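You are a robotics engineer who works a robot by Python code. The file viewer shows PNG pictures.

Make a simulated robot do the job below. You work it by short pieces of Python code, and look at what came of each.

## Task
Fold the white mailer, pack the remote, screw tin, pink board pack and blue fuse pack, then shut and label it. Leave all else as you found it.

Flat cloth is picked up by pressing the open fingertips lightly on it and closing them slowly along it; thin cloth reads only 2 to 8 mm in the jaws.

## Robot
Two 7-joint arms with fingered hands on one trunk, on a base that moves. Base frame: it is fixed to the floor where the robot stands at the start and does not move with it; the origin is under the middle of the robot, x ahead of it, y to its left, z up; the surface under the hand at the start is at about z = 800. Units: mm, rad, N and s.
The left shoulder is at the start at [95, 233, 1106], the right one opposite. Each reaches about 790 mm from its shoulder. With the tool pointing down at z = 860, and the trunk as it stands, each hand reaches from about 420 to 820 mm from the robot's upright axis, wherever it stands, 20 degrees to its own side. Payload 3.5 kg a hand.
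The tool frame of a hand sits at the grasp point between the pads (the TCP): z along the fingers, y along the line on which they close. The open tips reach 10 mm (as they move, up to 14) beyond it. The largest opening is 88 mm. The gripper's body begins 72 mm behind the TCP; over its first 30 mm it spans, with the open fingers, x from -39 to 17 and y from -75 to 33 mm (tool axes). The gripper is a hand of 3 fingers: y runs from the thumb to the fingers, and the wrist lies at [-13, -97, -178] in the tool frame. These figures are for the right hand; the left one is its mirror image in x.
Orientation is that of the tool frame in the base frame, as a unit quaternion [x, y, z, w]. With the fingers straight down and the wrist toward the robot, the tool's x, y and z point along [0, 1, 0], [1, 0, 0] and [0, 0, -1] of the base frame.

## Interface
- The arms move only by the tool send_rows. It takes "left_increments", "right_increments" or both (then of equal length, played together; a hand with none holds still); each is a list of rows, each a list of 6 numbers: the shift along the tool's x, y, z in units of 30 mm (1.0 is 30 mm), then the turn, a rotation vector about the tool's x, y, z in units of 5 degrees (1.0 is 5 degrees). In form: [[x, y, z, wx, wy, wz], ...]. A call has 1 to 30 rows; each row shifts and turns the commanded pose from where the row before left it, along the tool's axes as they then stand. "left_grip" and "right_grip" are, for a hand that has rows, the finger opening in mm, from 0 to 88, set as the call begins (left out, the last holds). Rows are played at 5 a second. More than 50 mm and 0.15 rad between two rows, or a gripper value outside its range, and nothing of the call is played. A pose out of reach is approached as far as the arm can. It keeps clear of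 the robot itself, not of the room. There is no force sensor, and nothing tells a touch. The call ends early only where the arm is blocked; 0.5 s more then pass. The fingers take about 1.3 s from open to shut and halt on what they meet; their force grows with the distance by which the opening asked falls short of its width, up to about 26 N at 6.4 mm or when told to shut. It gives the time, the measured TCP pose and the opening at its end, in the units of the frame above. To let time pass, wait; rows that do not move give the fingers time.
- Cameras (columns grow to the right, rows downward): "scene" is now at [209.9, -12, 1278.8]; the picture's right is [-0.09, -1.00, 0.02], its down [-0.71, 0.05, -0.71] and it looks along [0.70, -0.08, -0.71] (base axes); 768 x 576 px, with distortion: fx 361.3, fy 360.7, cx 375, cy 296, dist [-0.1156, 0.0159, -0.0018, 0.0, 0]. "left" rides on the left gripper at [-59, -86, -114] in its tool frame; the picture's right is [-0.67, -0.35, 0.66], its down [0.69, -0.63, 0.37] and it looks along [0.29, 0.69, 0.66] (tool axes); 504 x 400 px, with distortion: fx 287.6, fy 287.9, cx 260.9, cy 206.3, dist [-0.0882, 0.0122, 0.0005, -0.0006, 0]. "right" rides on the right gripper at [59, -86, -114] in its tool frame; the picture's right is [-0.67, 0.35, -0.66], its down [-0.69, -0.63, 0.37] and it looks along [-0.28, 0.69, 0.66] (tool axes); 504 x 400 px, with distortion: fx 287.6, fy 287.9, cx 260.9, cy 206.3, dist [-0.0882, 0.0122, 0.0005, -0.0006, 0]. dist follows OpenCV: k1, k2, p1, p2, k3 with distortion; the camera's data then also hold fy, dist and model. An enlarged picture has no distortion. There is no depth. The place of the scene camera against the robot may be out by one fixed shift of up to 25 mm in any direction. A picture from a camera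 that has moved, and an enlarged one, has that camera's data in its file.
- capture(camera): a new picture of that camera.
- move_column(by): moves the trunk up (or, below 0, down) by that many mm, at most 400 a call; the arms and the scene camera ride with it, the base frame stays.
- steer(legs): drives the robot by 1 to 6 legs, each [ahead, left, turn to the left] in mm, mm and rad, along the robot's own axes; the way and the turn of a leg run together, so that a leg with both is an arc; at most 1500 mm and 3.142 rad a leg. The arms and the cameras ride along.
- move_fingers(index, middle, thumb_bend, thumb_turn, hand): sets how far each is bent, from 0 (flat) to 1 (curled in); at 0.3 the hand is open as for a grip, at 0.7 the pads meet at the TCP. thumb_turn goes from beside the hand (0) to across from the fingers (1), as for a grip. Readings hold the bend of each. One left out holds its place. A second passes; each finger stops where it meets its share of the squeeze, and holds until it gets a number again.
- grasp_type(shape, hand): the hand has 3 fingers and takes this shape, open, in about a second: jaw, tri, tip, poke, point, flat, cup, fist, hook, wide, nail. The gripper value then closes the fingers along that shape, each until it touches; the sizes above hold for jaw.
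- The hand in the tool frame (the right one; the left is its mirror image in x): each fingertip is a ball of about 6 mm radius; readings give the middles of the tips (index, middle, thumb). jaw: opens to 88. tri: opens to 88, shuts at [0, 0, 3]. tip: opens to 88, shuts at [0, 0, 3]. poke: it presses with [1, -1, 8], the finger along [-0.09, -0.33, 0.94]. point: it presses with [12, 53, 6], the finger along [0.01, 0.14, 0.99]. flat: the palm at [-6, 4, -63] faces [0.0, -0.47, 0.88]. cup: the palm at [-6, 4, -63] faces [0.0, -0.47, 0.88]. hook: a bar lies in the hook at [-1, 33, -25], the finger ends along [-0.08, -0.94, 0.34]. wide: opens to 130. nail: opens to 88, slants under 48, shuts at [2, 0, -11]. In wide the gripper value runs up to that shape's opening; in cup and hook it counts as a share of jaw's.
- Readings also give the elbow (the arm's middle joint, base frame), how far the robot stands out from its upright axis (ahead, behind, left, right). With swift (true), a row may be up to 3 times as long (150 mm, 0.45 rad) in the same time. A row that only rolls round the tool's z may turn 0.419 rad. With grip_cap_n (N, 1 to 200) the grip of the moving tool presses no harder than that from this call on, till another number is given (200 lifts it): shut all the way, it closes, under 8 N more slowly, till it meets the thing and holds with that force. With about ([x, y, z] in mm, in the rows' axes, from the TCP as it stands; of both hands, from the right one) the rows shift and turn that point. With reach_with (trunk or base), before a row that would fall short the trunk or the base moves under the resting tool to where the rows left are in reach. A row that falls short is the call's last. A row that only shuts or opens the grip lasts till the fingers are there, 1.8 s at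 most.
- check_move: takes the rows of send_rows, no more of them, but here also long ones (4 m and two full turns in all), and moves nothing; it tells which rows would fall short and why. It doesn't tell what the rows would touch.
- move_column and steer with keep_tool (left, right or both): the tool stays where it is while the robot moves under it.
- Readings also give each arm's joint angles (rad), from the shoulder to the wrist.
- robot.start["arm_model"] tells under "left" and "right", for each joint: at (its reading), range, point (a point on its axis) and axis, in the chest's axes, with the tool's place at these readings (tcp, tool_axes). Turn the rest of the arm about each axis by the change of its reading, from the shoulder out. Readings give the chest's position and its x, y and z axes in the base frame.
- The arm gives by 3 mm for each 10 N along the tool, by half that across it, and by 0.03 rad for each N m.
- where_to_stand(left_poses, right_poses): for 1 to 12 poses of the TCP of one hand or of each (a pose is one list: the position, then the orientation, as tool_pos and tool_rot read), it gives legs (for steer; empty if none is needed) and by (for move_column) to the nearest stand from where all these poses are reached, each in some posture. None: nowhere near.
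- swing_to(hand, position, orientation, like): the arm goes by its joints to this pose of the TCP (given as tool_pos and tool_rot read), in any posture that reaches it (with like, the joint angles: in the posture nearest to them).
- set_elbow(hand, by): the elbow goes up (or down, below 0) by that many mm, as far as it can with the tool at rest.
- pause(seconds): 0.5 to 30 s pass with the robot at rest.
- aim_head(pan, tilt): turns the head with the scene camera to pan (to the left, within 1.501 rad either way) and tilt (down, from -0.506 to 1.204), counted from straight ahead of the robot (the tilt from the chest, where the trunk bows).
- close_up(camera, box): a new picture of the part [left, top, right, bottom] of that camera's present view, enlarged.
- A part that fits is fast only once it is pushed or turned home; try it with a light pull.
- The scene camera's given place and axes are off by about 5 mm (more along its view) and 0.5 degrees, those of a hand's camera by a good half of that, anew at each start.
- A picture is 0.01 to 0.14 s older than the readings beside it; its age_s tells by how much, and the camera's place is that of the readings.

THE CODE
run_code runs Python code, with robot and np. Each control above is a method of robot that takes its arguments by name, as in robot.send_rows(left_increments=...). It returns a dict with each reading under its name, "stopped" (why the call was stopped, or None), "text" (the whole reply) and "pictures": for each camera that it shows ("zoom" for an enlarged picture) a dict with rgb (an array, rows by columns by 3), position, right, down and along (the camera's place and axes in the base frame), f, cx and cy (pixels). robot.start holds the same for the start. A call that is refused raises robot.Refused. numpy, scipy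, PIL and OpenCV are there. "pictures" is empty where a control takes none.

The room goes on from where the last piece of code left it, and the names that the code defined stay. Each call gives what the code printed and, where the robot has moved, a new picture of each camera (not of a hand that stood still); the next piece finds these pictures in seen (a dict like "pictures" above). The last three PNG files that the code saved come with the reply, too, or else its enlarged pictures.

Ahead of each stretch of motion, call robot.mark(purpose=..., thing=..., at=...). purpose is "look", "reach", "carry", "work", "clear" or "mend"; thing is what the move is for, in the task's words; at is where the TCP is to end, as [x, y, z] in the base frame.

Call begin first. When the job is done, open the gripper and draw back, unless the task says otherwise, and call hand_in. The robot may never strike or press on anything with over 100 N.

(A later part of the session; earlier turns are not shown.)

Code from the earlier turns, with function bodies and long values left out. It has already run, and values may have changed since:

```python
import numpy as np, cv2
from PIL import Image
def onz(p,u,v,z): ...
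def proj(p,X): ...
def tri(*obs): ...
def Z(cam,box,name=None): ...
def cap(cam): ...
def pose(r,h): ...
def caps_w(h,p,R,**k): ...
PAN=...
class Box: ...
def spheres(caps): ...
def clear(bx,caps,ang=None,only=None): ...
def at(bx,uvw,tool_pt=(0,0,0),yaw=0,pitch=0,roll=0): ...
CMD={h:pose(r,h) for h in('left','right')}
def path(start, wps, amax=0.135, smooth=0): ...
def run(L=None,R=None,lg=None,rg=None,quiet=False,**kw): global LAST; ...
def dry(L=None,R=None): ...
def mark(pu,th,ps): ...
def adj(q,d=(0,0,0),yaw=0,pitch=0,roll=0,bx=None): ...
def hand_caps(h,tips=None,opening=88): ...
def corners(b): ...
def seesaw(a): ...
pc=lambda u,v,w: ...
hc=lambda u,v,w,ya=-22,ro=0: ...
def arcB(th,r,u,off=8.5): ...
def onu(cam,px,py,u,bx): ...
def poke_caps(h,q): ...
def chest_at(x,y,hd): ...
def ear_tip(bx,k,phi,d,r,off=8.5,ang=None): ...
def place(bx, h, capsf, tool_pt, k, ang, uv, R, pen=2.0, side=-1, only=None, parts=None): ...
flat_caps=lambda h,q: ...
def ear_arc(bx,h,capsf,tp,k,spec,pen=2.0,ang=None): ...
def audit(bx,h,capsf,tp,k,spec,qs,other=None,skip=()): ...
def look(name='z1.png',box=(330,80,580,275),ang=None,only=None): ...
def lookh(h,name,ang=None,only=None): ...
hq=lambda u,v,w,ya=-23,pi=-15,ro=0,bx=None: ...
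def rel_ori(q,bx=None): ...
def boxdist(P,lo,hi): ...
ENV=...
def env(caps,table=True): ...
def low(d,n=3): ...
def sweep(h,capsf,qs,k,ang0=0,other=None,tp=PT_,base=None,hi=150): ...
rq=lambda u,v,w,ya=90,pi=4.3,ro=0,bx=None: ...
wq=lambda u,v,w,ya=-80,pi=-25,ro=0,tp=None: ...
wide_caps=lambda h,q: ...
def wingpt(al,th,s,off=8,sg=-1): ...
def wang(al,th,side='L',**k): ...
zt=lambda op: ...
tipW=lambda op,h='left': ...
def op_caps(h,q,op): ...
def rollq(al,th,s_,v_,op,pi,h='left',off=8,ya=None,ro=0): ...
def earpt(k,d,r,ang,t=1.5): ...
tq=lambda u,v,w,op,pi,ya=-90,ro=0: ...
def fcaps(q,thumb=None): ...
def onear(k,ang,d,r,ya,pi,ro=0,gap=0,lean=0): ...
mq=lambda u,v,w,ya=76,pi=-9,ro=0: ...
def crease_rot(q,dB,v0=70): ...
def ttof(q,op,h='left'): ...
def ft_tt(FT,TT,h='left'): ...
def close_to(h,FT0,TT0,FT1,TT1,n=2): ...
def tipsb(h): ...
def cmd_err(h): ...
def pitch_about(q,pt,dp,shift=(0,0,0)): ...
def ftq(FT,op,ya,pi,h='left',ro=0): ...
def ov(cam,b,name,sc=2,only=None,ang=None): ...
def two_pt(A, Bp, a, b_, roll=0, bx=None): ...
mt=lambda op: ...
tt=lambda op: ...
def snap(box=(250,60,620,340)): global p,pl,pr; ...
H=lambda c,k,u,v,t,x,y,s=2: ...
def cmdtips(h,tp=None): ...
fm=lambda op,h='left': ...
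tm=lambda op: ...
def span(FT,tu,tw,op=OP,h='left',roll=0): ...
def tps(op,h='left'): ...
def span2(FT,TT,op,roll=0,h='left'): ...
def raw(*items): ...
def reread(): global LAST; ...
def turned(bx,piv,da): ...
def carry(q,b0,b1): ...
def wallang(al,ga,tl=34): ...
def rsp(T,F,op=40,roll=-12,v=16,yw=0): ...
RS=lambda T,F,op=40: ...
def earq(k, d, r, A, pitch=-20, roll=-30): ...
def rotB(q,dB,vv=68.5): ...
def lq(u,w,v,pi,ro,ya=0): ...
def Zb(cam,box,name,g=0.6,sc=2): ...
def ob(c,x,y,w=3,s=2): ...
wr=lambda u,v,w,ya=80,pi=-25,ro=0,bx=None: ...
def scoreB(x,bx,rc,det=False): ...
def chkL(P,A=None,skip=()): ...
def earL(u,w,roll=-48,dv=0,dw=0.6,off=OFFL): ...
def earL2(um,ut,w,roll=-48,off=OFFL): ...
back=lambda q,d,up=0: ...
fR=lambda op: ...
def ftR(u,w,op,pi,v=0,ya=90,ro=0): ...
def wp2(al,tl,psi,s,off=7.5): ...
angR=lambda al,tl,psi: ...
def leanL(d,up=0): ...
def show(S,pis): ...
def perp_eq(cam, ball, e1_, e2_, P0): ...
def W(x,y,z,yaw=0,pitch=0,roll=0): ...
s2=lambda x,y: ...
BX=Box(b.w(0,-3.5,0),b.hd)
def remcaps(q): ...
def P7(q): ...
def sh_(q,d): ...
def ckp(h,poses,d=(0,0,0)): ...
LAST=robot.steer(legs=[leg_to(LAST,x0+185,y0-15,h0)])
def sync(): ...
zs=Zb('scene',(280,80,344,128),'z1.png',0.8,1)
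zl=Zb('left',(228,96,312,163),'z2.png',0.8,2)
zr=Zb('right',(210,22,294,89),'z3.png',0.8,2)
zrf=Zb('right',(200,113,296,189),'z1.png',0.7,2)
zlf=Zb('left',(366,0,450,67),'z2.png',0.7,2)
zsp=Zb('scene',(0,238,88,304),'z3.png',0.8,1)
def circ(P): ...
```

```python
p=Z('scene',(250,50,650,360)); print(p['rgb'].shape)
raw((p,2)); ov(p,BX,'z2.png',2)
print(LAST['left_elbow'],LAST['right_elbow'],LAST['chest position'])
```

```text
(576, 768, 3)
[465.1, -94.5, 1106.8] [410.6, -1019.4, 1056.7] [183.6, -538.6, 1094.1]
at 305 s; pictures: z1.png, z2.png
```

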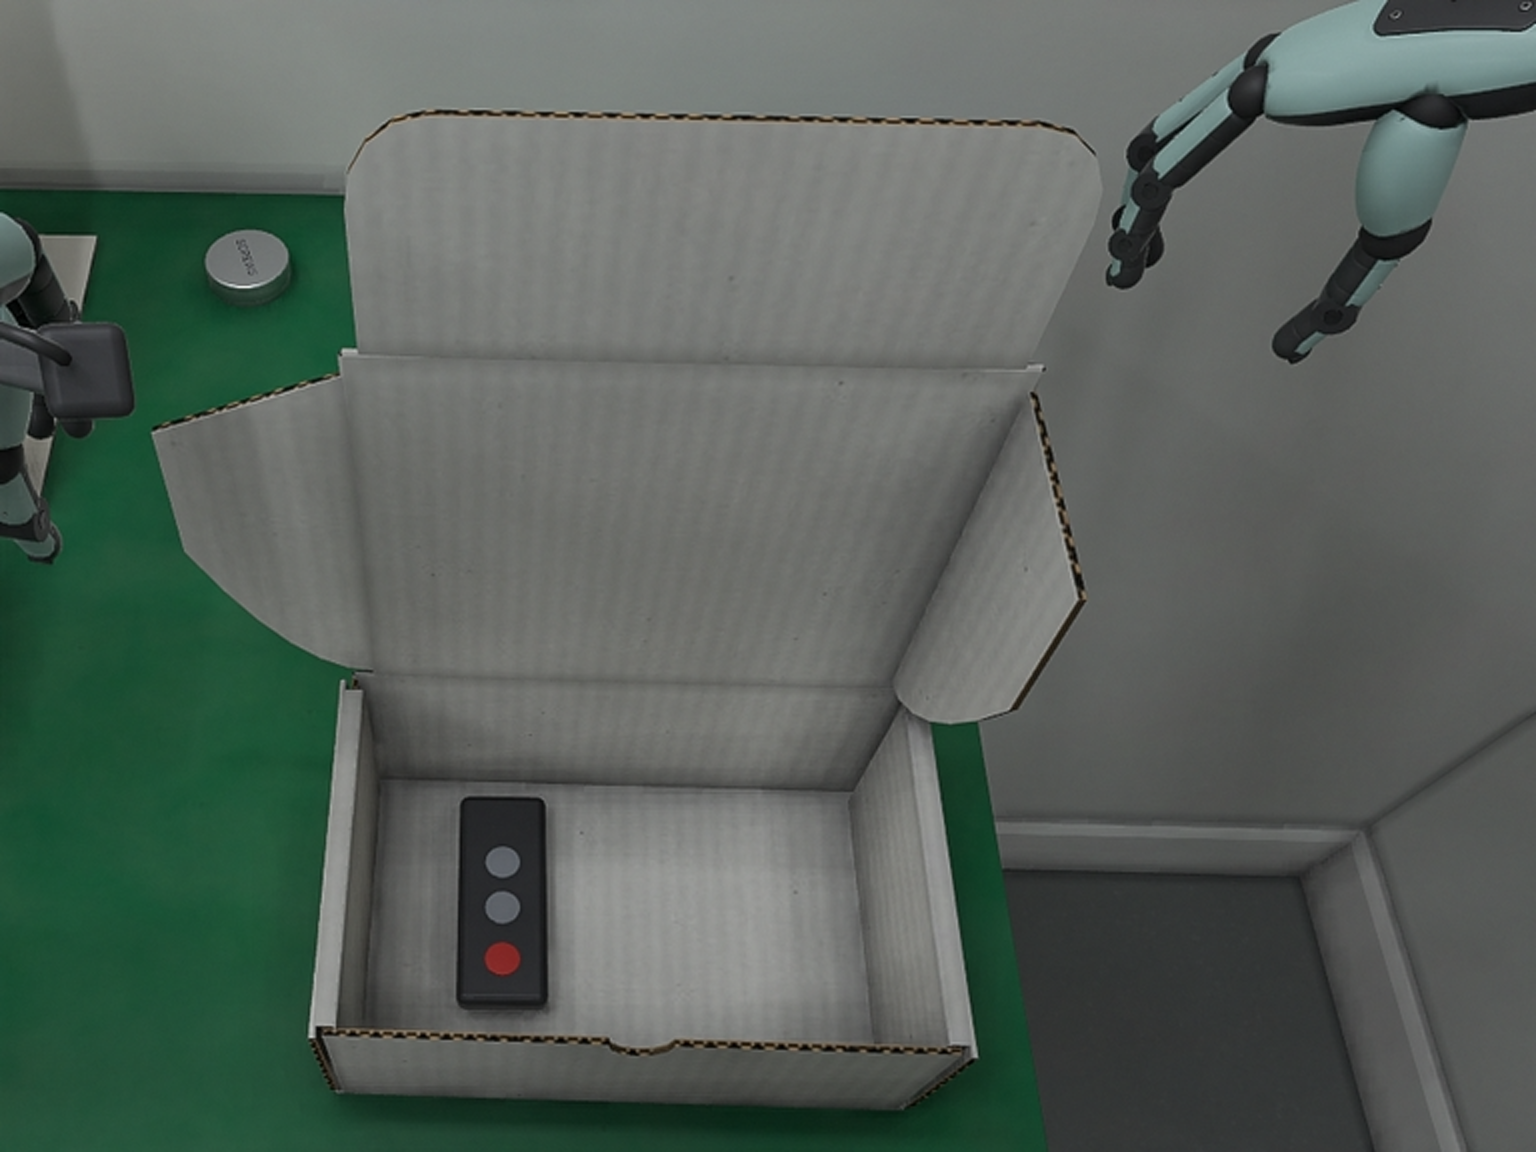

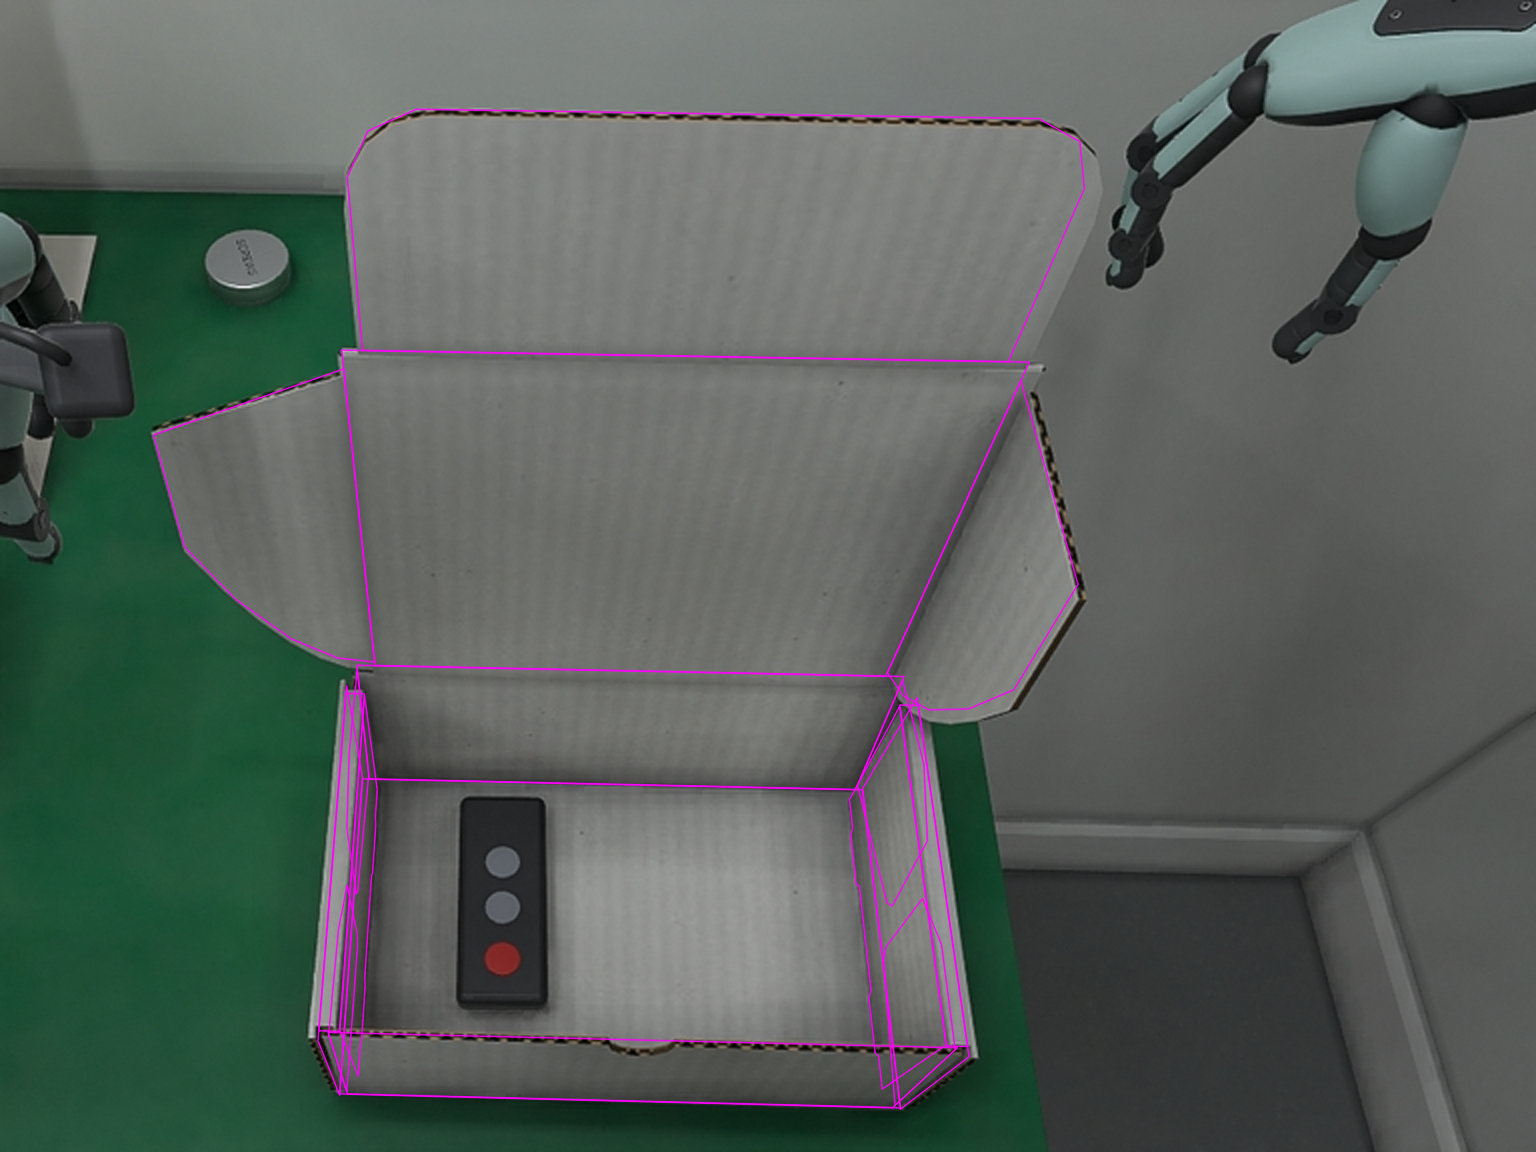

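```python
ENV['poster']=((750,-326,800),(760,100,820))
TIN=np.array([899.7,-415.8]); FU=np.array([851.2,-629.4])
Lg=W(*TIN,816,0); Rg=W(*FU,814,59.6)
Lpre=W(TIN[0]-3,TIN[1],840,0); Rpre=W(*FU,840,59.6)
Lp=path(CMD['left'],[(W(760,-388,930,0),40),(W(860,-410,875,0),40),(Lpre,25)],smooth=1)
Rp=path(CMD['right'],[(W(800,-720,900,57),35),(W(845,-640,862,59.6),30),(Rpre,20)],smooth=1)
for ql in Lp: print(ql[0],low(clear(BX,caps_w('left',*ql,tips=tps(62,'left'))),1))
print([low(clear(BX,caps_w('right',*q,tips=tps(90,'right'))),1) for q in Rp])
dry(Lp+[Lg],Rp+[Rpre]*(len(Lp)-len(Rp))+[Rg])
```

```text
[ 678.5 -387.2  932.1] [('tuck', 39.7, 'cam')]
[ 718.4 -387.6  931.1] [('tuck', 25.6, 'cam')]
[ 757.  -389.7  925.8] [('tuck', 38.5, 'cam')]
[ 792.8 -395.3  911.7] [('tuck', 65.5, 'cam')]
[ 827.  -402.7  893. ] [('lid', 96.2, 'cam')]
[ 856.9 -409.   874.6] [('dL', 124.9, 'wrist')]
[ 878.8 -413.   857.1] [('dL', 136.7, 'wrist')]
[ 896.7 -415.8  840. ] [('dL', 148.5, 'wrist')]
[[('lid', 110.0, 'cam')], [('lid', 94.7, 'cam')], [('lid', 85.9, 'cam')], [('lid', 83.1, 'cam')], [('lid', 83.5, 'cam')], [('lid', 88.5, 'cam')], [('lid', 98.1, 'cam')], [('lid', 107.9, 'cam')], [('lid', 114.7, 'cam')]]
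10 rows; ['every row is in reach']
at 305 s; pictures: scene
```

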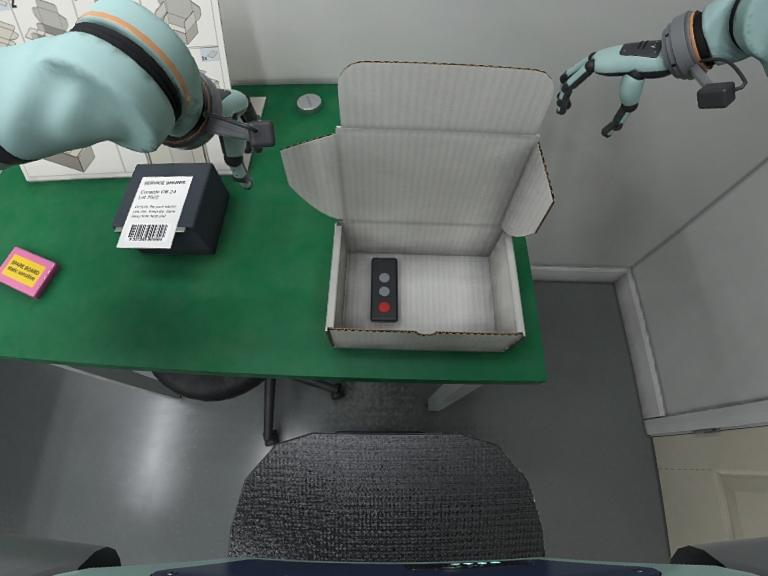

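```python
print(onz(zs,360,55,802),onz(zs,360,38,802),onz(zl,*s2(280,305),802),onz(zr,*s2(720,400),802))
# shadow line / wall-floor joint right of the table
print(onz(p,*s2(1050,872),0),onz(p,*s2(1300,878),0))
c=caps_w('left',*Lg,tips=tps(60,'left')); P,r,n=spheres(c); i=(P[:,0]+r).argmax(); print(P[i],r[i],n[i])
```

```text
[ 972.  -409.7  802. ] [ 976.4 -409.5  802. ] [ 967.8 -399.6  802. ] [ 972.7 -363.3  802. ]
[  930.4 -1207.1     0. ] [  920.  -1496.1     0. ]
[ 941.7 -404.2  845.2] 8.0 mid
at 305 s; pictures: none, as the robot has not moved
```

```python
mark('reach','screw tin and blue fuse pack',Lg)
run(Lp,Rp,lg=60,rg=90)
print(LAST['left_elbow'],LAST['right_elbow'],pose(LAST,'left')[0],pose(LAST,'right')[0])
pl=cap('left'); pr=cap('right')
def dots(cam,pts,name,sc=2):
    im=cv2.resize(cam['rgb'],None,fx=sc,fy=sc,interpolation=cv2.INTER_CUBIC).copy()
    for X in pts:
        x,y=proj(cam,np.array(X,float))[0]; cv2.circle(im,(int((x+.5)*sc),int((y+.5)*sc)),3,(255,0,255),-1)
    Image.fromarray(im).save(name)
dots(pl,[[TIN[0]+21.7*np.cos(a),TIN[1]+21.7*np.sin(a),815.5] for a in np.arange(0,6.28,0.4)]+[[*TIN,815.5]],'z1.png')
dots(pr,[[851,-586.1,815],[889,-608.7,815],[851.6,-672.6,815],[813.3,-650.3,815]],'z2.png')
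```

```text
left uvw [-186.2  369.3   40.5] err [0.3 0.4 1.5] rot(deg) [-0.1 -0.2  0. ] open 60.8 [0.43, 0.43, 0.42, 0.99] tips [[-5.1, 35.1, 4.3], [8.5, 34.9, 3.9], [-0.1, -37.5, 2.7]]
right uvw [ 27.6 331.1  40.3] err [-0.9  0.3  1.3] rot(deg) [-0.1 -0.2 -0.2] open 90.7 [0.31, 0.29, 0.34, 0.97] tips [[6.0, 50.4, 2.4], [-9.2, 50.7, 2.6], [-0.1, -51.0, 1.0]]
t 308.2 stopped None chest [185.8, -539.6, 1094.2]
[538.7, -270.3, 1037.3] [532.8, -797.5, 1030.3] [ 897.1 -416.1  841.5] [ 851.5 -628.5  841.3]
at 308 s; pictures: scene, right, left, z1.png, z2.png
```

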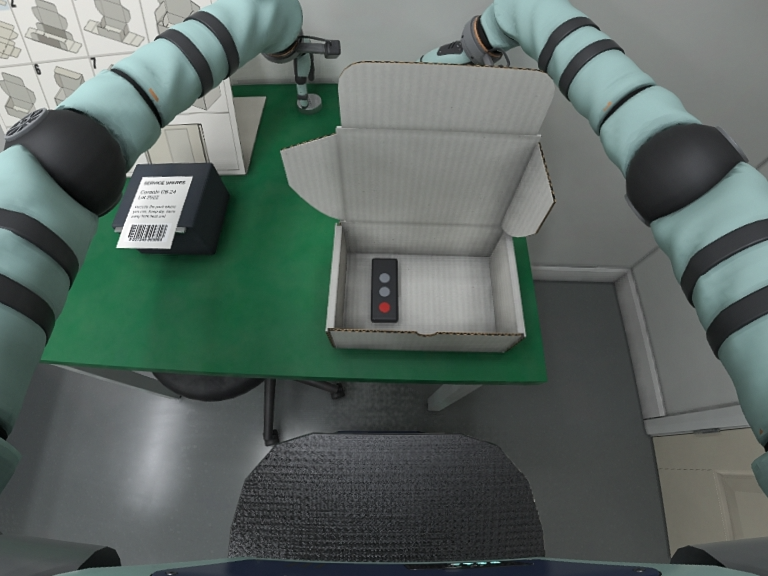

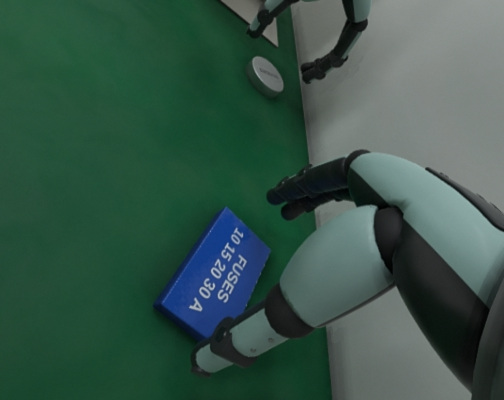

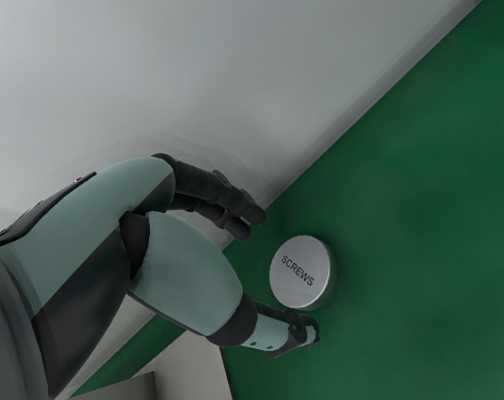

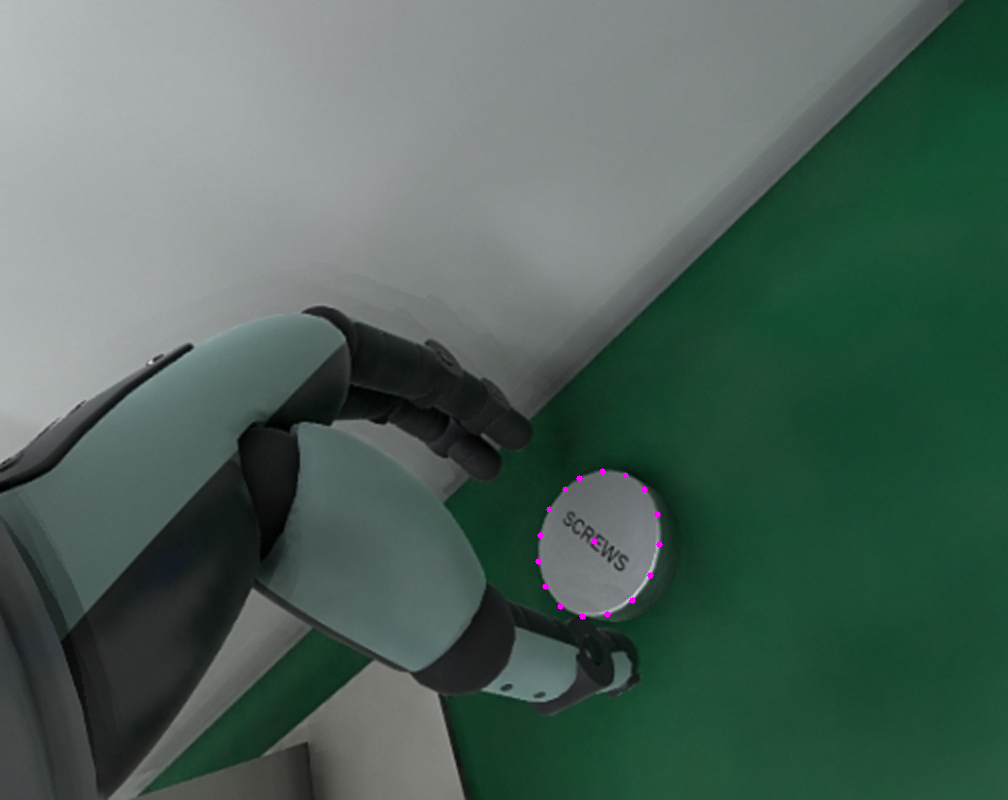

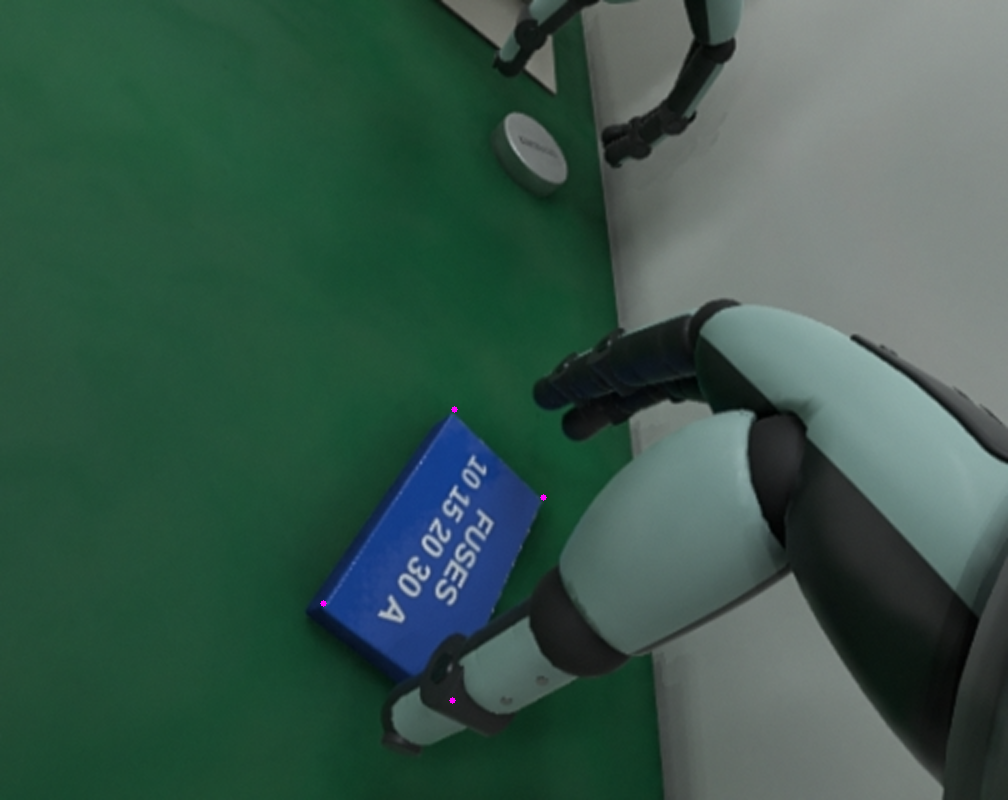

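```python
Lg=W(899.8,-416.3,812,0); Rg=W(850.6,-631,812,59.6)
run(path(CMD['left'],[(Lg,11)]),path(CMD['right'],[(Rg,11)]),quiet=True)
print(pose(LAST,'left')[0],pose(LAST,'right')[0],LAST['left_elbow'],LAST['right_elbow'])
if abs(pose(LAST,'left')[0][2]-813.3)<1.6 and abs(pose(LAST,'right')[0][2]-813.3)<1.6:
    run([Lg],[Rg],lg=0,rg=0,grip_cap_n=14)
```

```text
[ 900.2 -416.6  811.6] [ 850.4 -632.7  812.6] [540.6, -283.7, 1027.4] [527.0, -791.2, 1018.9]
at 309 s; pictures: scene, right, left
```

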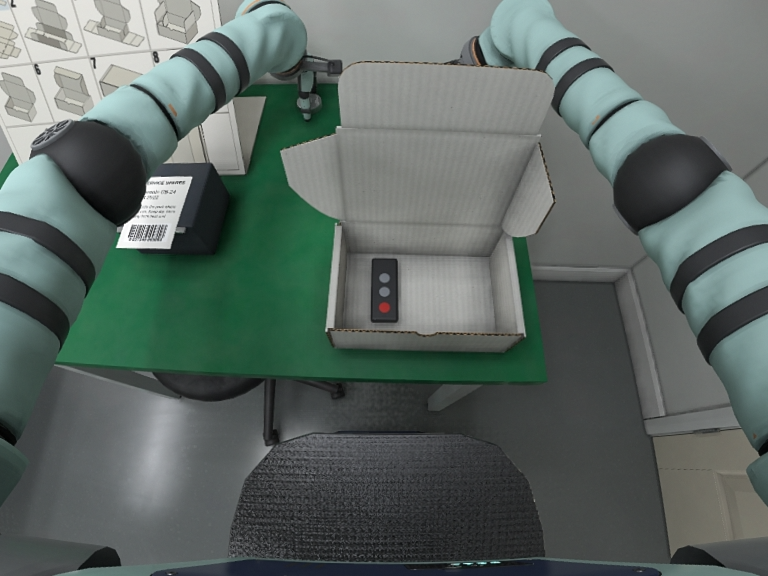

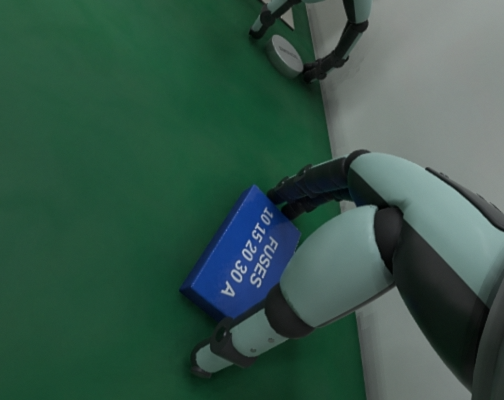

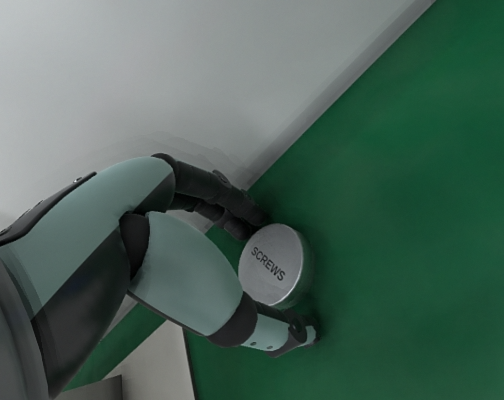

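```python
Lg=W(899.8,-416.3,813.2,0)
run([Lg,Lg,Lg,Lg,Lg],[Rg]*5,lg=0,rg=0,grip_cap_n=14)
print(pose(LAST,'left')[0],pose(LAST,'right')[0])
```

```text
left uvw [-186.9  372.9   12.7] err [-0.8  0.9  0.5] rot(deg) [-0.1 -0.2  0. ] open 38.0 [0.54, 0.55, 0.52, 1.0] tips [[-4.7, 22.3, 3.3], [8.8, 23.0, 2.2], [-0.3, -27.1, 2.8]]
right uvw [ 31.8 330.6  12.2] err [1.7 0.4 1.2] rot(deg) [-0.1 -0.2 -0.2] open 76.0 [0.35, 0.38, 0.36, 0.98] tips [[5.4, 41.6, 4.6], [-8.7, 40.9, 2.7], [0.0, -41.9, 3.4]]
t 310.7 stopped None chest [185.7, -539.7, 1094.3]
[ 900.7 -415.5  813.7] [ 850.9 -632.7  813.2]
at 311 s; pictures: scene, right, left
```

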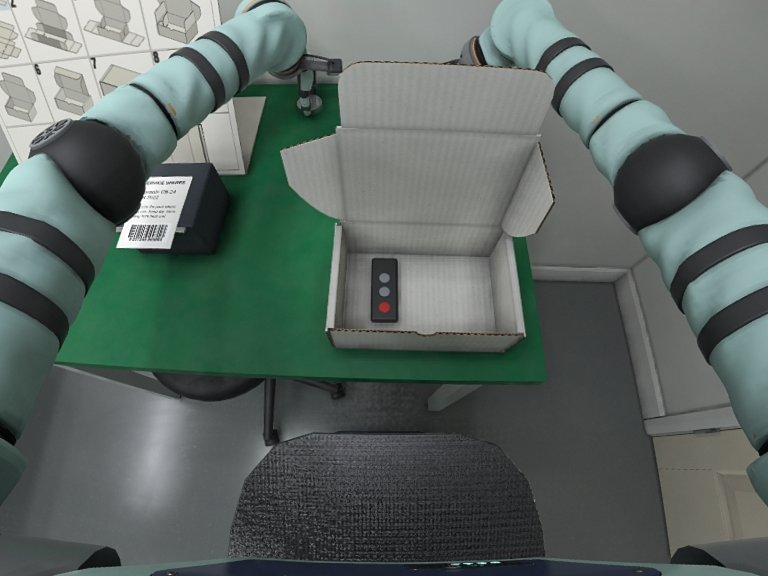

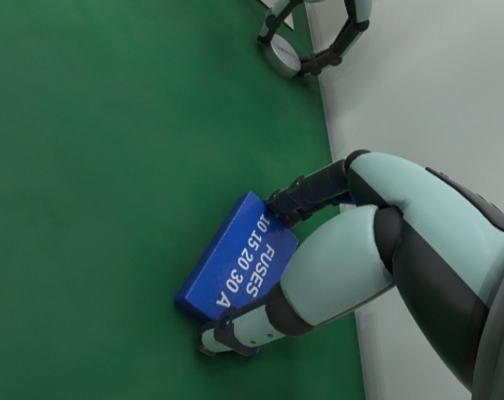

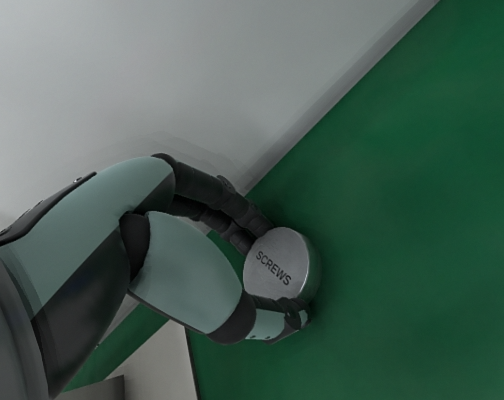

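```python
pl=cap('left'); pr=cap('right'); pL,RL=pose(LAST,'left'); pR,RR=pose(LAST,'right')
zl=Zb('left',(220,200,346,300),'z1.png',0.7,2); zr=Zb('right',(160,180,340,360),'z2.png',0.7,2)
rc=[BX.b(onz(p,*s2(*xy),817.5)) for xy in[(461,799),(545,800),(547,1001),(458,1000)]]; print('remote',np.array(rc))
REM=np.mean(rc,0)
def boxclr(caps,lo,hi):
    P,r,n=spheres(caps); d=boxdist(BX.b(P),lo,hi)-r; i=d.argmin(); return round(float(d[i]),1),n[i]
rem=((rc[0][0]-1,rc[2][1],3),(rc[1][0]+1,rc[0][1],16.5))
for u,v,ya in[(-3,26,-65),(-3,22,-55),(0,26,-70),(2,26,-90),(-3,20,-45)]:
    c=caps_w('left',*at(BX,(u,v,15.5),yaw=ya),tips=tps(52,'left')); print('tin',u,v,ya,low(clear(BX,c,only=[k for k in PAN if k!='base']),2),boxclr(c,*rem))
for u,v,ya in[(55,0,10),(55,0,20),(52,0,30),(55,4,20),(55,-4,20)]:
    q=at(BX,(u,v,15.5),yaw=ya); c=caps_w('right',*q,tips=tps(84,'right')); print('fuse',u,v,ya,low(clear(BX,c,only=[k for k in PAN if k!='base']),3),ckp('right',[W(600,-800,930,50),adj(q,(0,0,90)),q]))
print(ckp('left',[W(600,-385,930,0),at(BX,(-3,20,100),yaw=-60),at(BX,(-3,24,16),yaw=-60),at(BX,(-3,20,100),yaw=-60),W(480,-200,930,-30),W(568,11,813,-19.6),W(480,-200,930,-50),at(BX,(-30,10,30),yaw=-90)]))
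```

```text
remote [[-64.4  52.5  16.5]
 [-29.5  52.9  16.5]
 [-28.6 -35.4  16.5]
 [-62.9 -35.9  16.5]]
tin -3 26 -65 [('B', 13.9, 'mid'), ('lid', 20.2, 'mid')] (-7.2, 'thumb')
tin -3 22 -55 [('B', 12.9, 'mid'), ('lid', 20.4, 'mid')] (-7.2, 'thumb')
tin 0 26 -70 [('B', 16.7, 'mid'), ('lid', 22.3, 'mid')] (-7.2, 'thumb')
tin 2 26 -90 [('lid', 7.8, 'wrist'), ('dL', 11.0, 'wrist')] (-7.2, 'thumb')
tin -3 20 -45 [('B', 10.9, 'mid'), ('lid', 19.5, 'mid')] (-5.4, 'thumb')
fuse 55 0 10 [('F', 9.0, 'thumb'), ('B', 15.2, 'midtip'), ('iR', 23.4, 'thenar')] right hand would fall short: row 5, 6, 7, 8, 9 (row 5: joint 4 at its end (1 is at the shoulder); short by 16.0 mm and 0.07 rad; another posture of the arm reaches the last pose; with reach_with the robot looks for a place from wh
fuse 55 0 20 [('F', 11.2, 'thumb'), ('B', 15.8, 'midtip'), ('iR', 18.2, 'thenar')] right hand would fall short: row 5, 6, 7, 8, 9 (row 5: joint 4 at its end (1 is at the shoulder); short by 6.0 mm and 0.017 rad; another posture of the arm reaches the last pose; with reach_with the robot looks for a place from wh
fuse 52 0 30 [('iR', 13.6, 'thumb'), ('F', 14.9, 'thumb'), ('tR', 17.5, 'thenar')] right hand would fall short: row 6, 7 (row 6: joint 4 at its end (1 is at the shoulder); short by 46.0 mm and 0.105 rad; another posture of the arm reaches the last pose; with reach_with the robot looks for a place from which the 
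fuse 55 4 20 [('B', 11.9, 'midtip'), ('F', 15.2, 'thumb'), ('iR', 18.2, 'thenar')] right hand would fall short: row 6, 7, 8 (row 6: joint 4 at its end (1 is at the shoulder); short by 54.0 mm and 0.175 rad; another posture of the arm reaches the last pose; with reach_with the robot looks for a place from which t
fuse 55 -4 20 [('F', 7.2, 'thumb'), ('iR', 18.2, 'thenar'), ('tR', 19.5, 'thenar')] right hand would fall short: row 5, 6, 7, 8, 9 (row 5: joint 4 at its end (1 is at the shoulder); short by 8.0 mm and 0.017 rad; another posture of the arm reaches the last pose; with reach_with the robot looks for a place from wh
left hand would fall short: row 14, 15, 16, 17 (row 14: joint 4 at its end (1 is at the shoulder); short by 126.0 mm and 0.175 rad; another posture of the arm reaches the last pose; with reach_with the robot looks for a place from
at 311 s; pictures: scene, z1.png, z2.png
```

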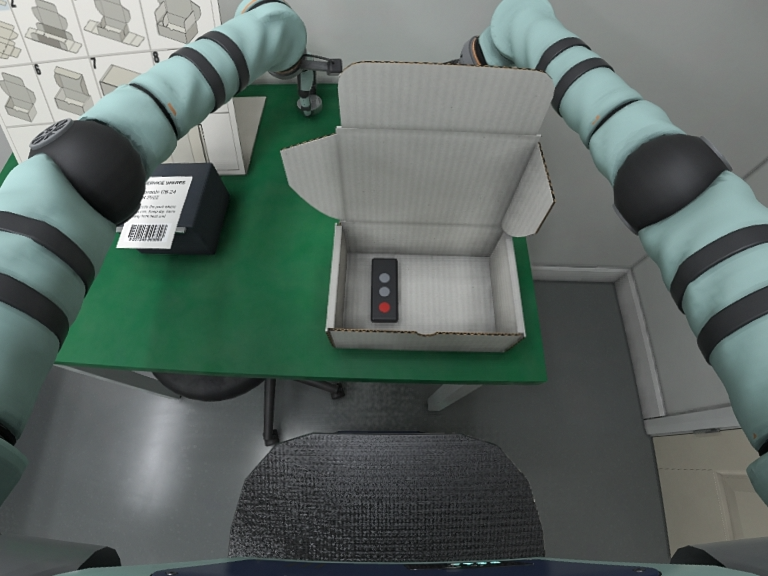

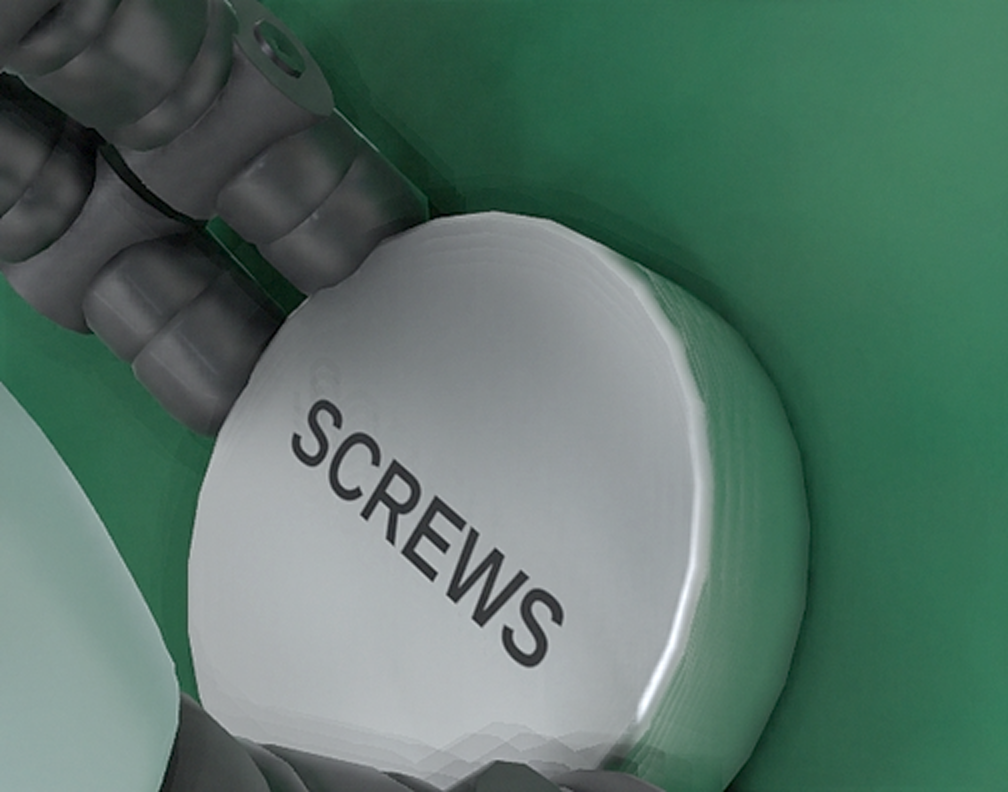

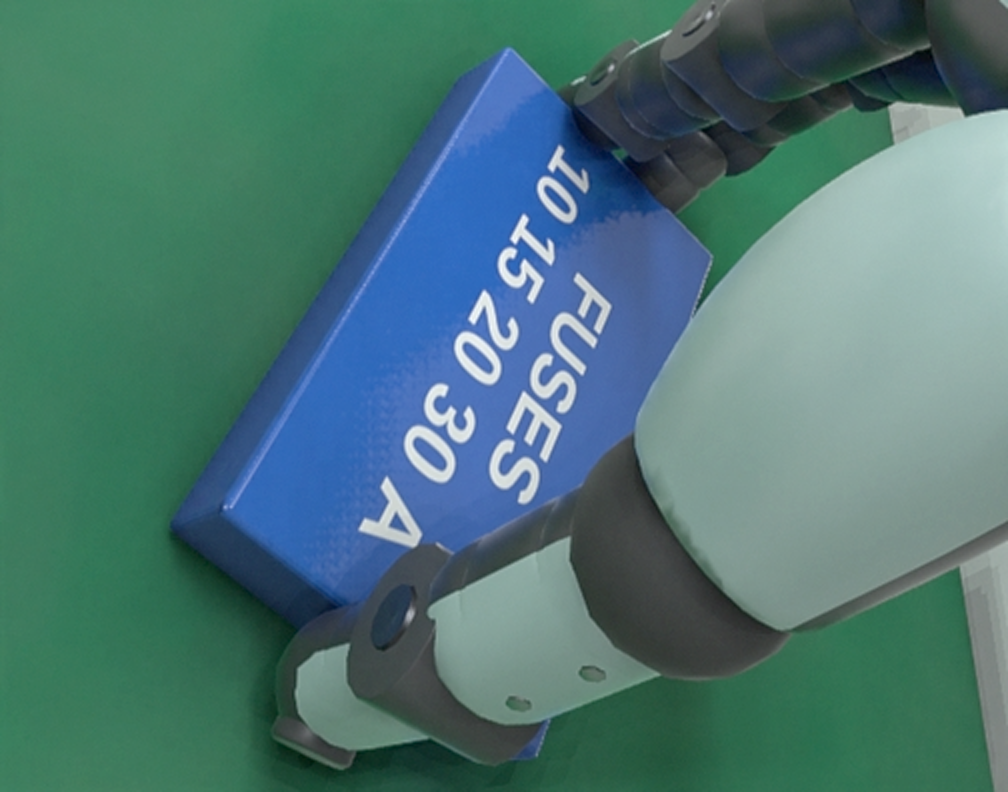

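```python
tin_t=(onz(zl,*s2(428,535),815.5)-pL)@RL; print('tin in tool',tin_t)
Q=np.array([(onz(zr,*s2(*xy),815)-pR)@RR for xy in[(508,48),(712,257),(224,506)]]); print(Q); fus_t=(Q[1]+Q[2])/2; print('fuse in tool',fus_t)
L1=W(790,-378,932,0); R1=W(790,-790,925,52)
Lp=path(CMD['left'],[(W(898,-415,840,0),12),(W(860,-395,905,0),30),(L1,35)],smooth=1)
Rp=path(CMD['right'],[(W(850,-634,838,59.6),12),(W(825,-720,890,57),35),(R1,35)],smooth=1)
mark('carry','screw tin and blue fuse pack',at(BX,(0,8,16)))
run(Lp,Rp)
print(LAST['left_elbow'],LAST['right_elbow'])
```

```text
tin in tool [-1.  -6.3 -1.8]
[[ 22.8  31.5  -1.9]
 [-20.8  31.9  -1.9]
 [ 22.3 -40.9  -1.7]]
fuse in tool [ 0.7 -4.5 -1.8]
left uvw [-219.1  261.4  130.7] err [ 1.5  0.4 -0.3] rot(deg) [-0.2 -0.3  0. ] open 34.9 [0.54, 0.56, 0.54, 1.0] tips [[-4.7, 22.3, 3.3], [9.6, 22.3, 3.1], [-0.1, -26.0, 2.4]]
right uvw [190.1 277.6 124. ] err [-1.1  2.5  0. ] rot(deg) [-0.1 -0.1  0.2] open 75.7 [0.35, 0.39, 0.36, 0.98] tips [[4.9, 41.0, 5.8], [-8.7, 40.9, 2.7], [0.0, -41.9, 3.4]]
t 313.6 stopped None chest [185.7, -539.8, 1093.9]
[504.7, -147.3, 1077.0] [471.6, -960.2, 1046.3]
at 314 s; pictures: scene, right, left
```

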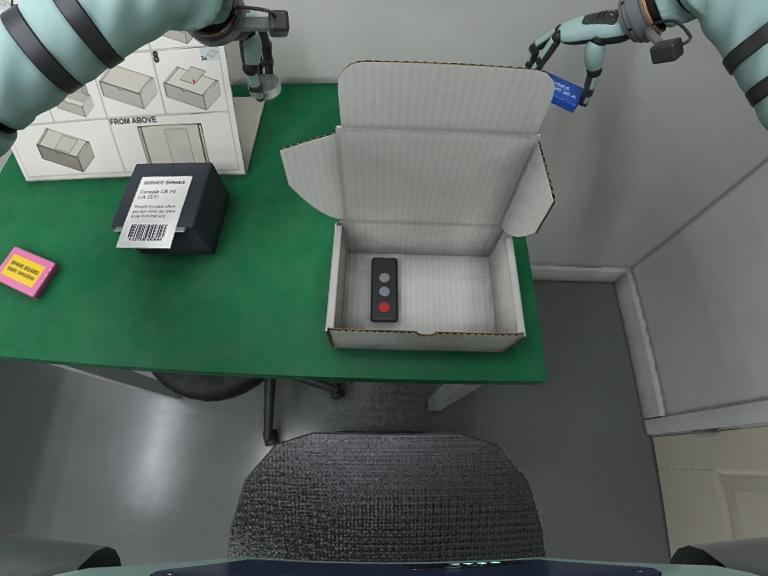

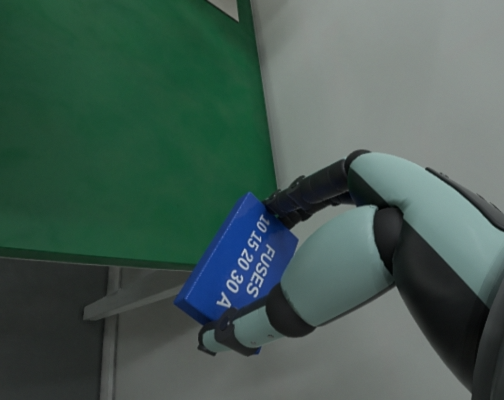

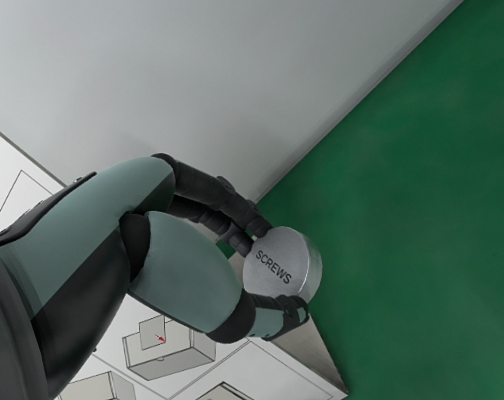

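```python
zp=Zb('scene',(90,50,260,178),'z1.png',0.9,2)
zd=Zb('scene',(100,155,240,260),'z2.png',0.7,2)
zf=Zb('scene',(470,190,560,258),'z3.png',0.7,1)
```

```text
at 314 s; pictures: z1.png, z2.png, z3.png
```

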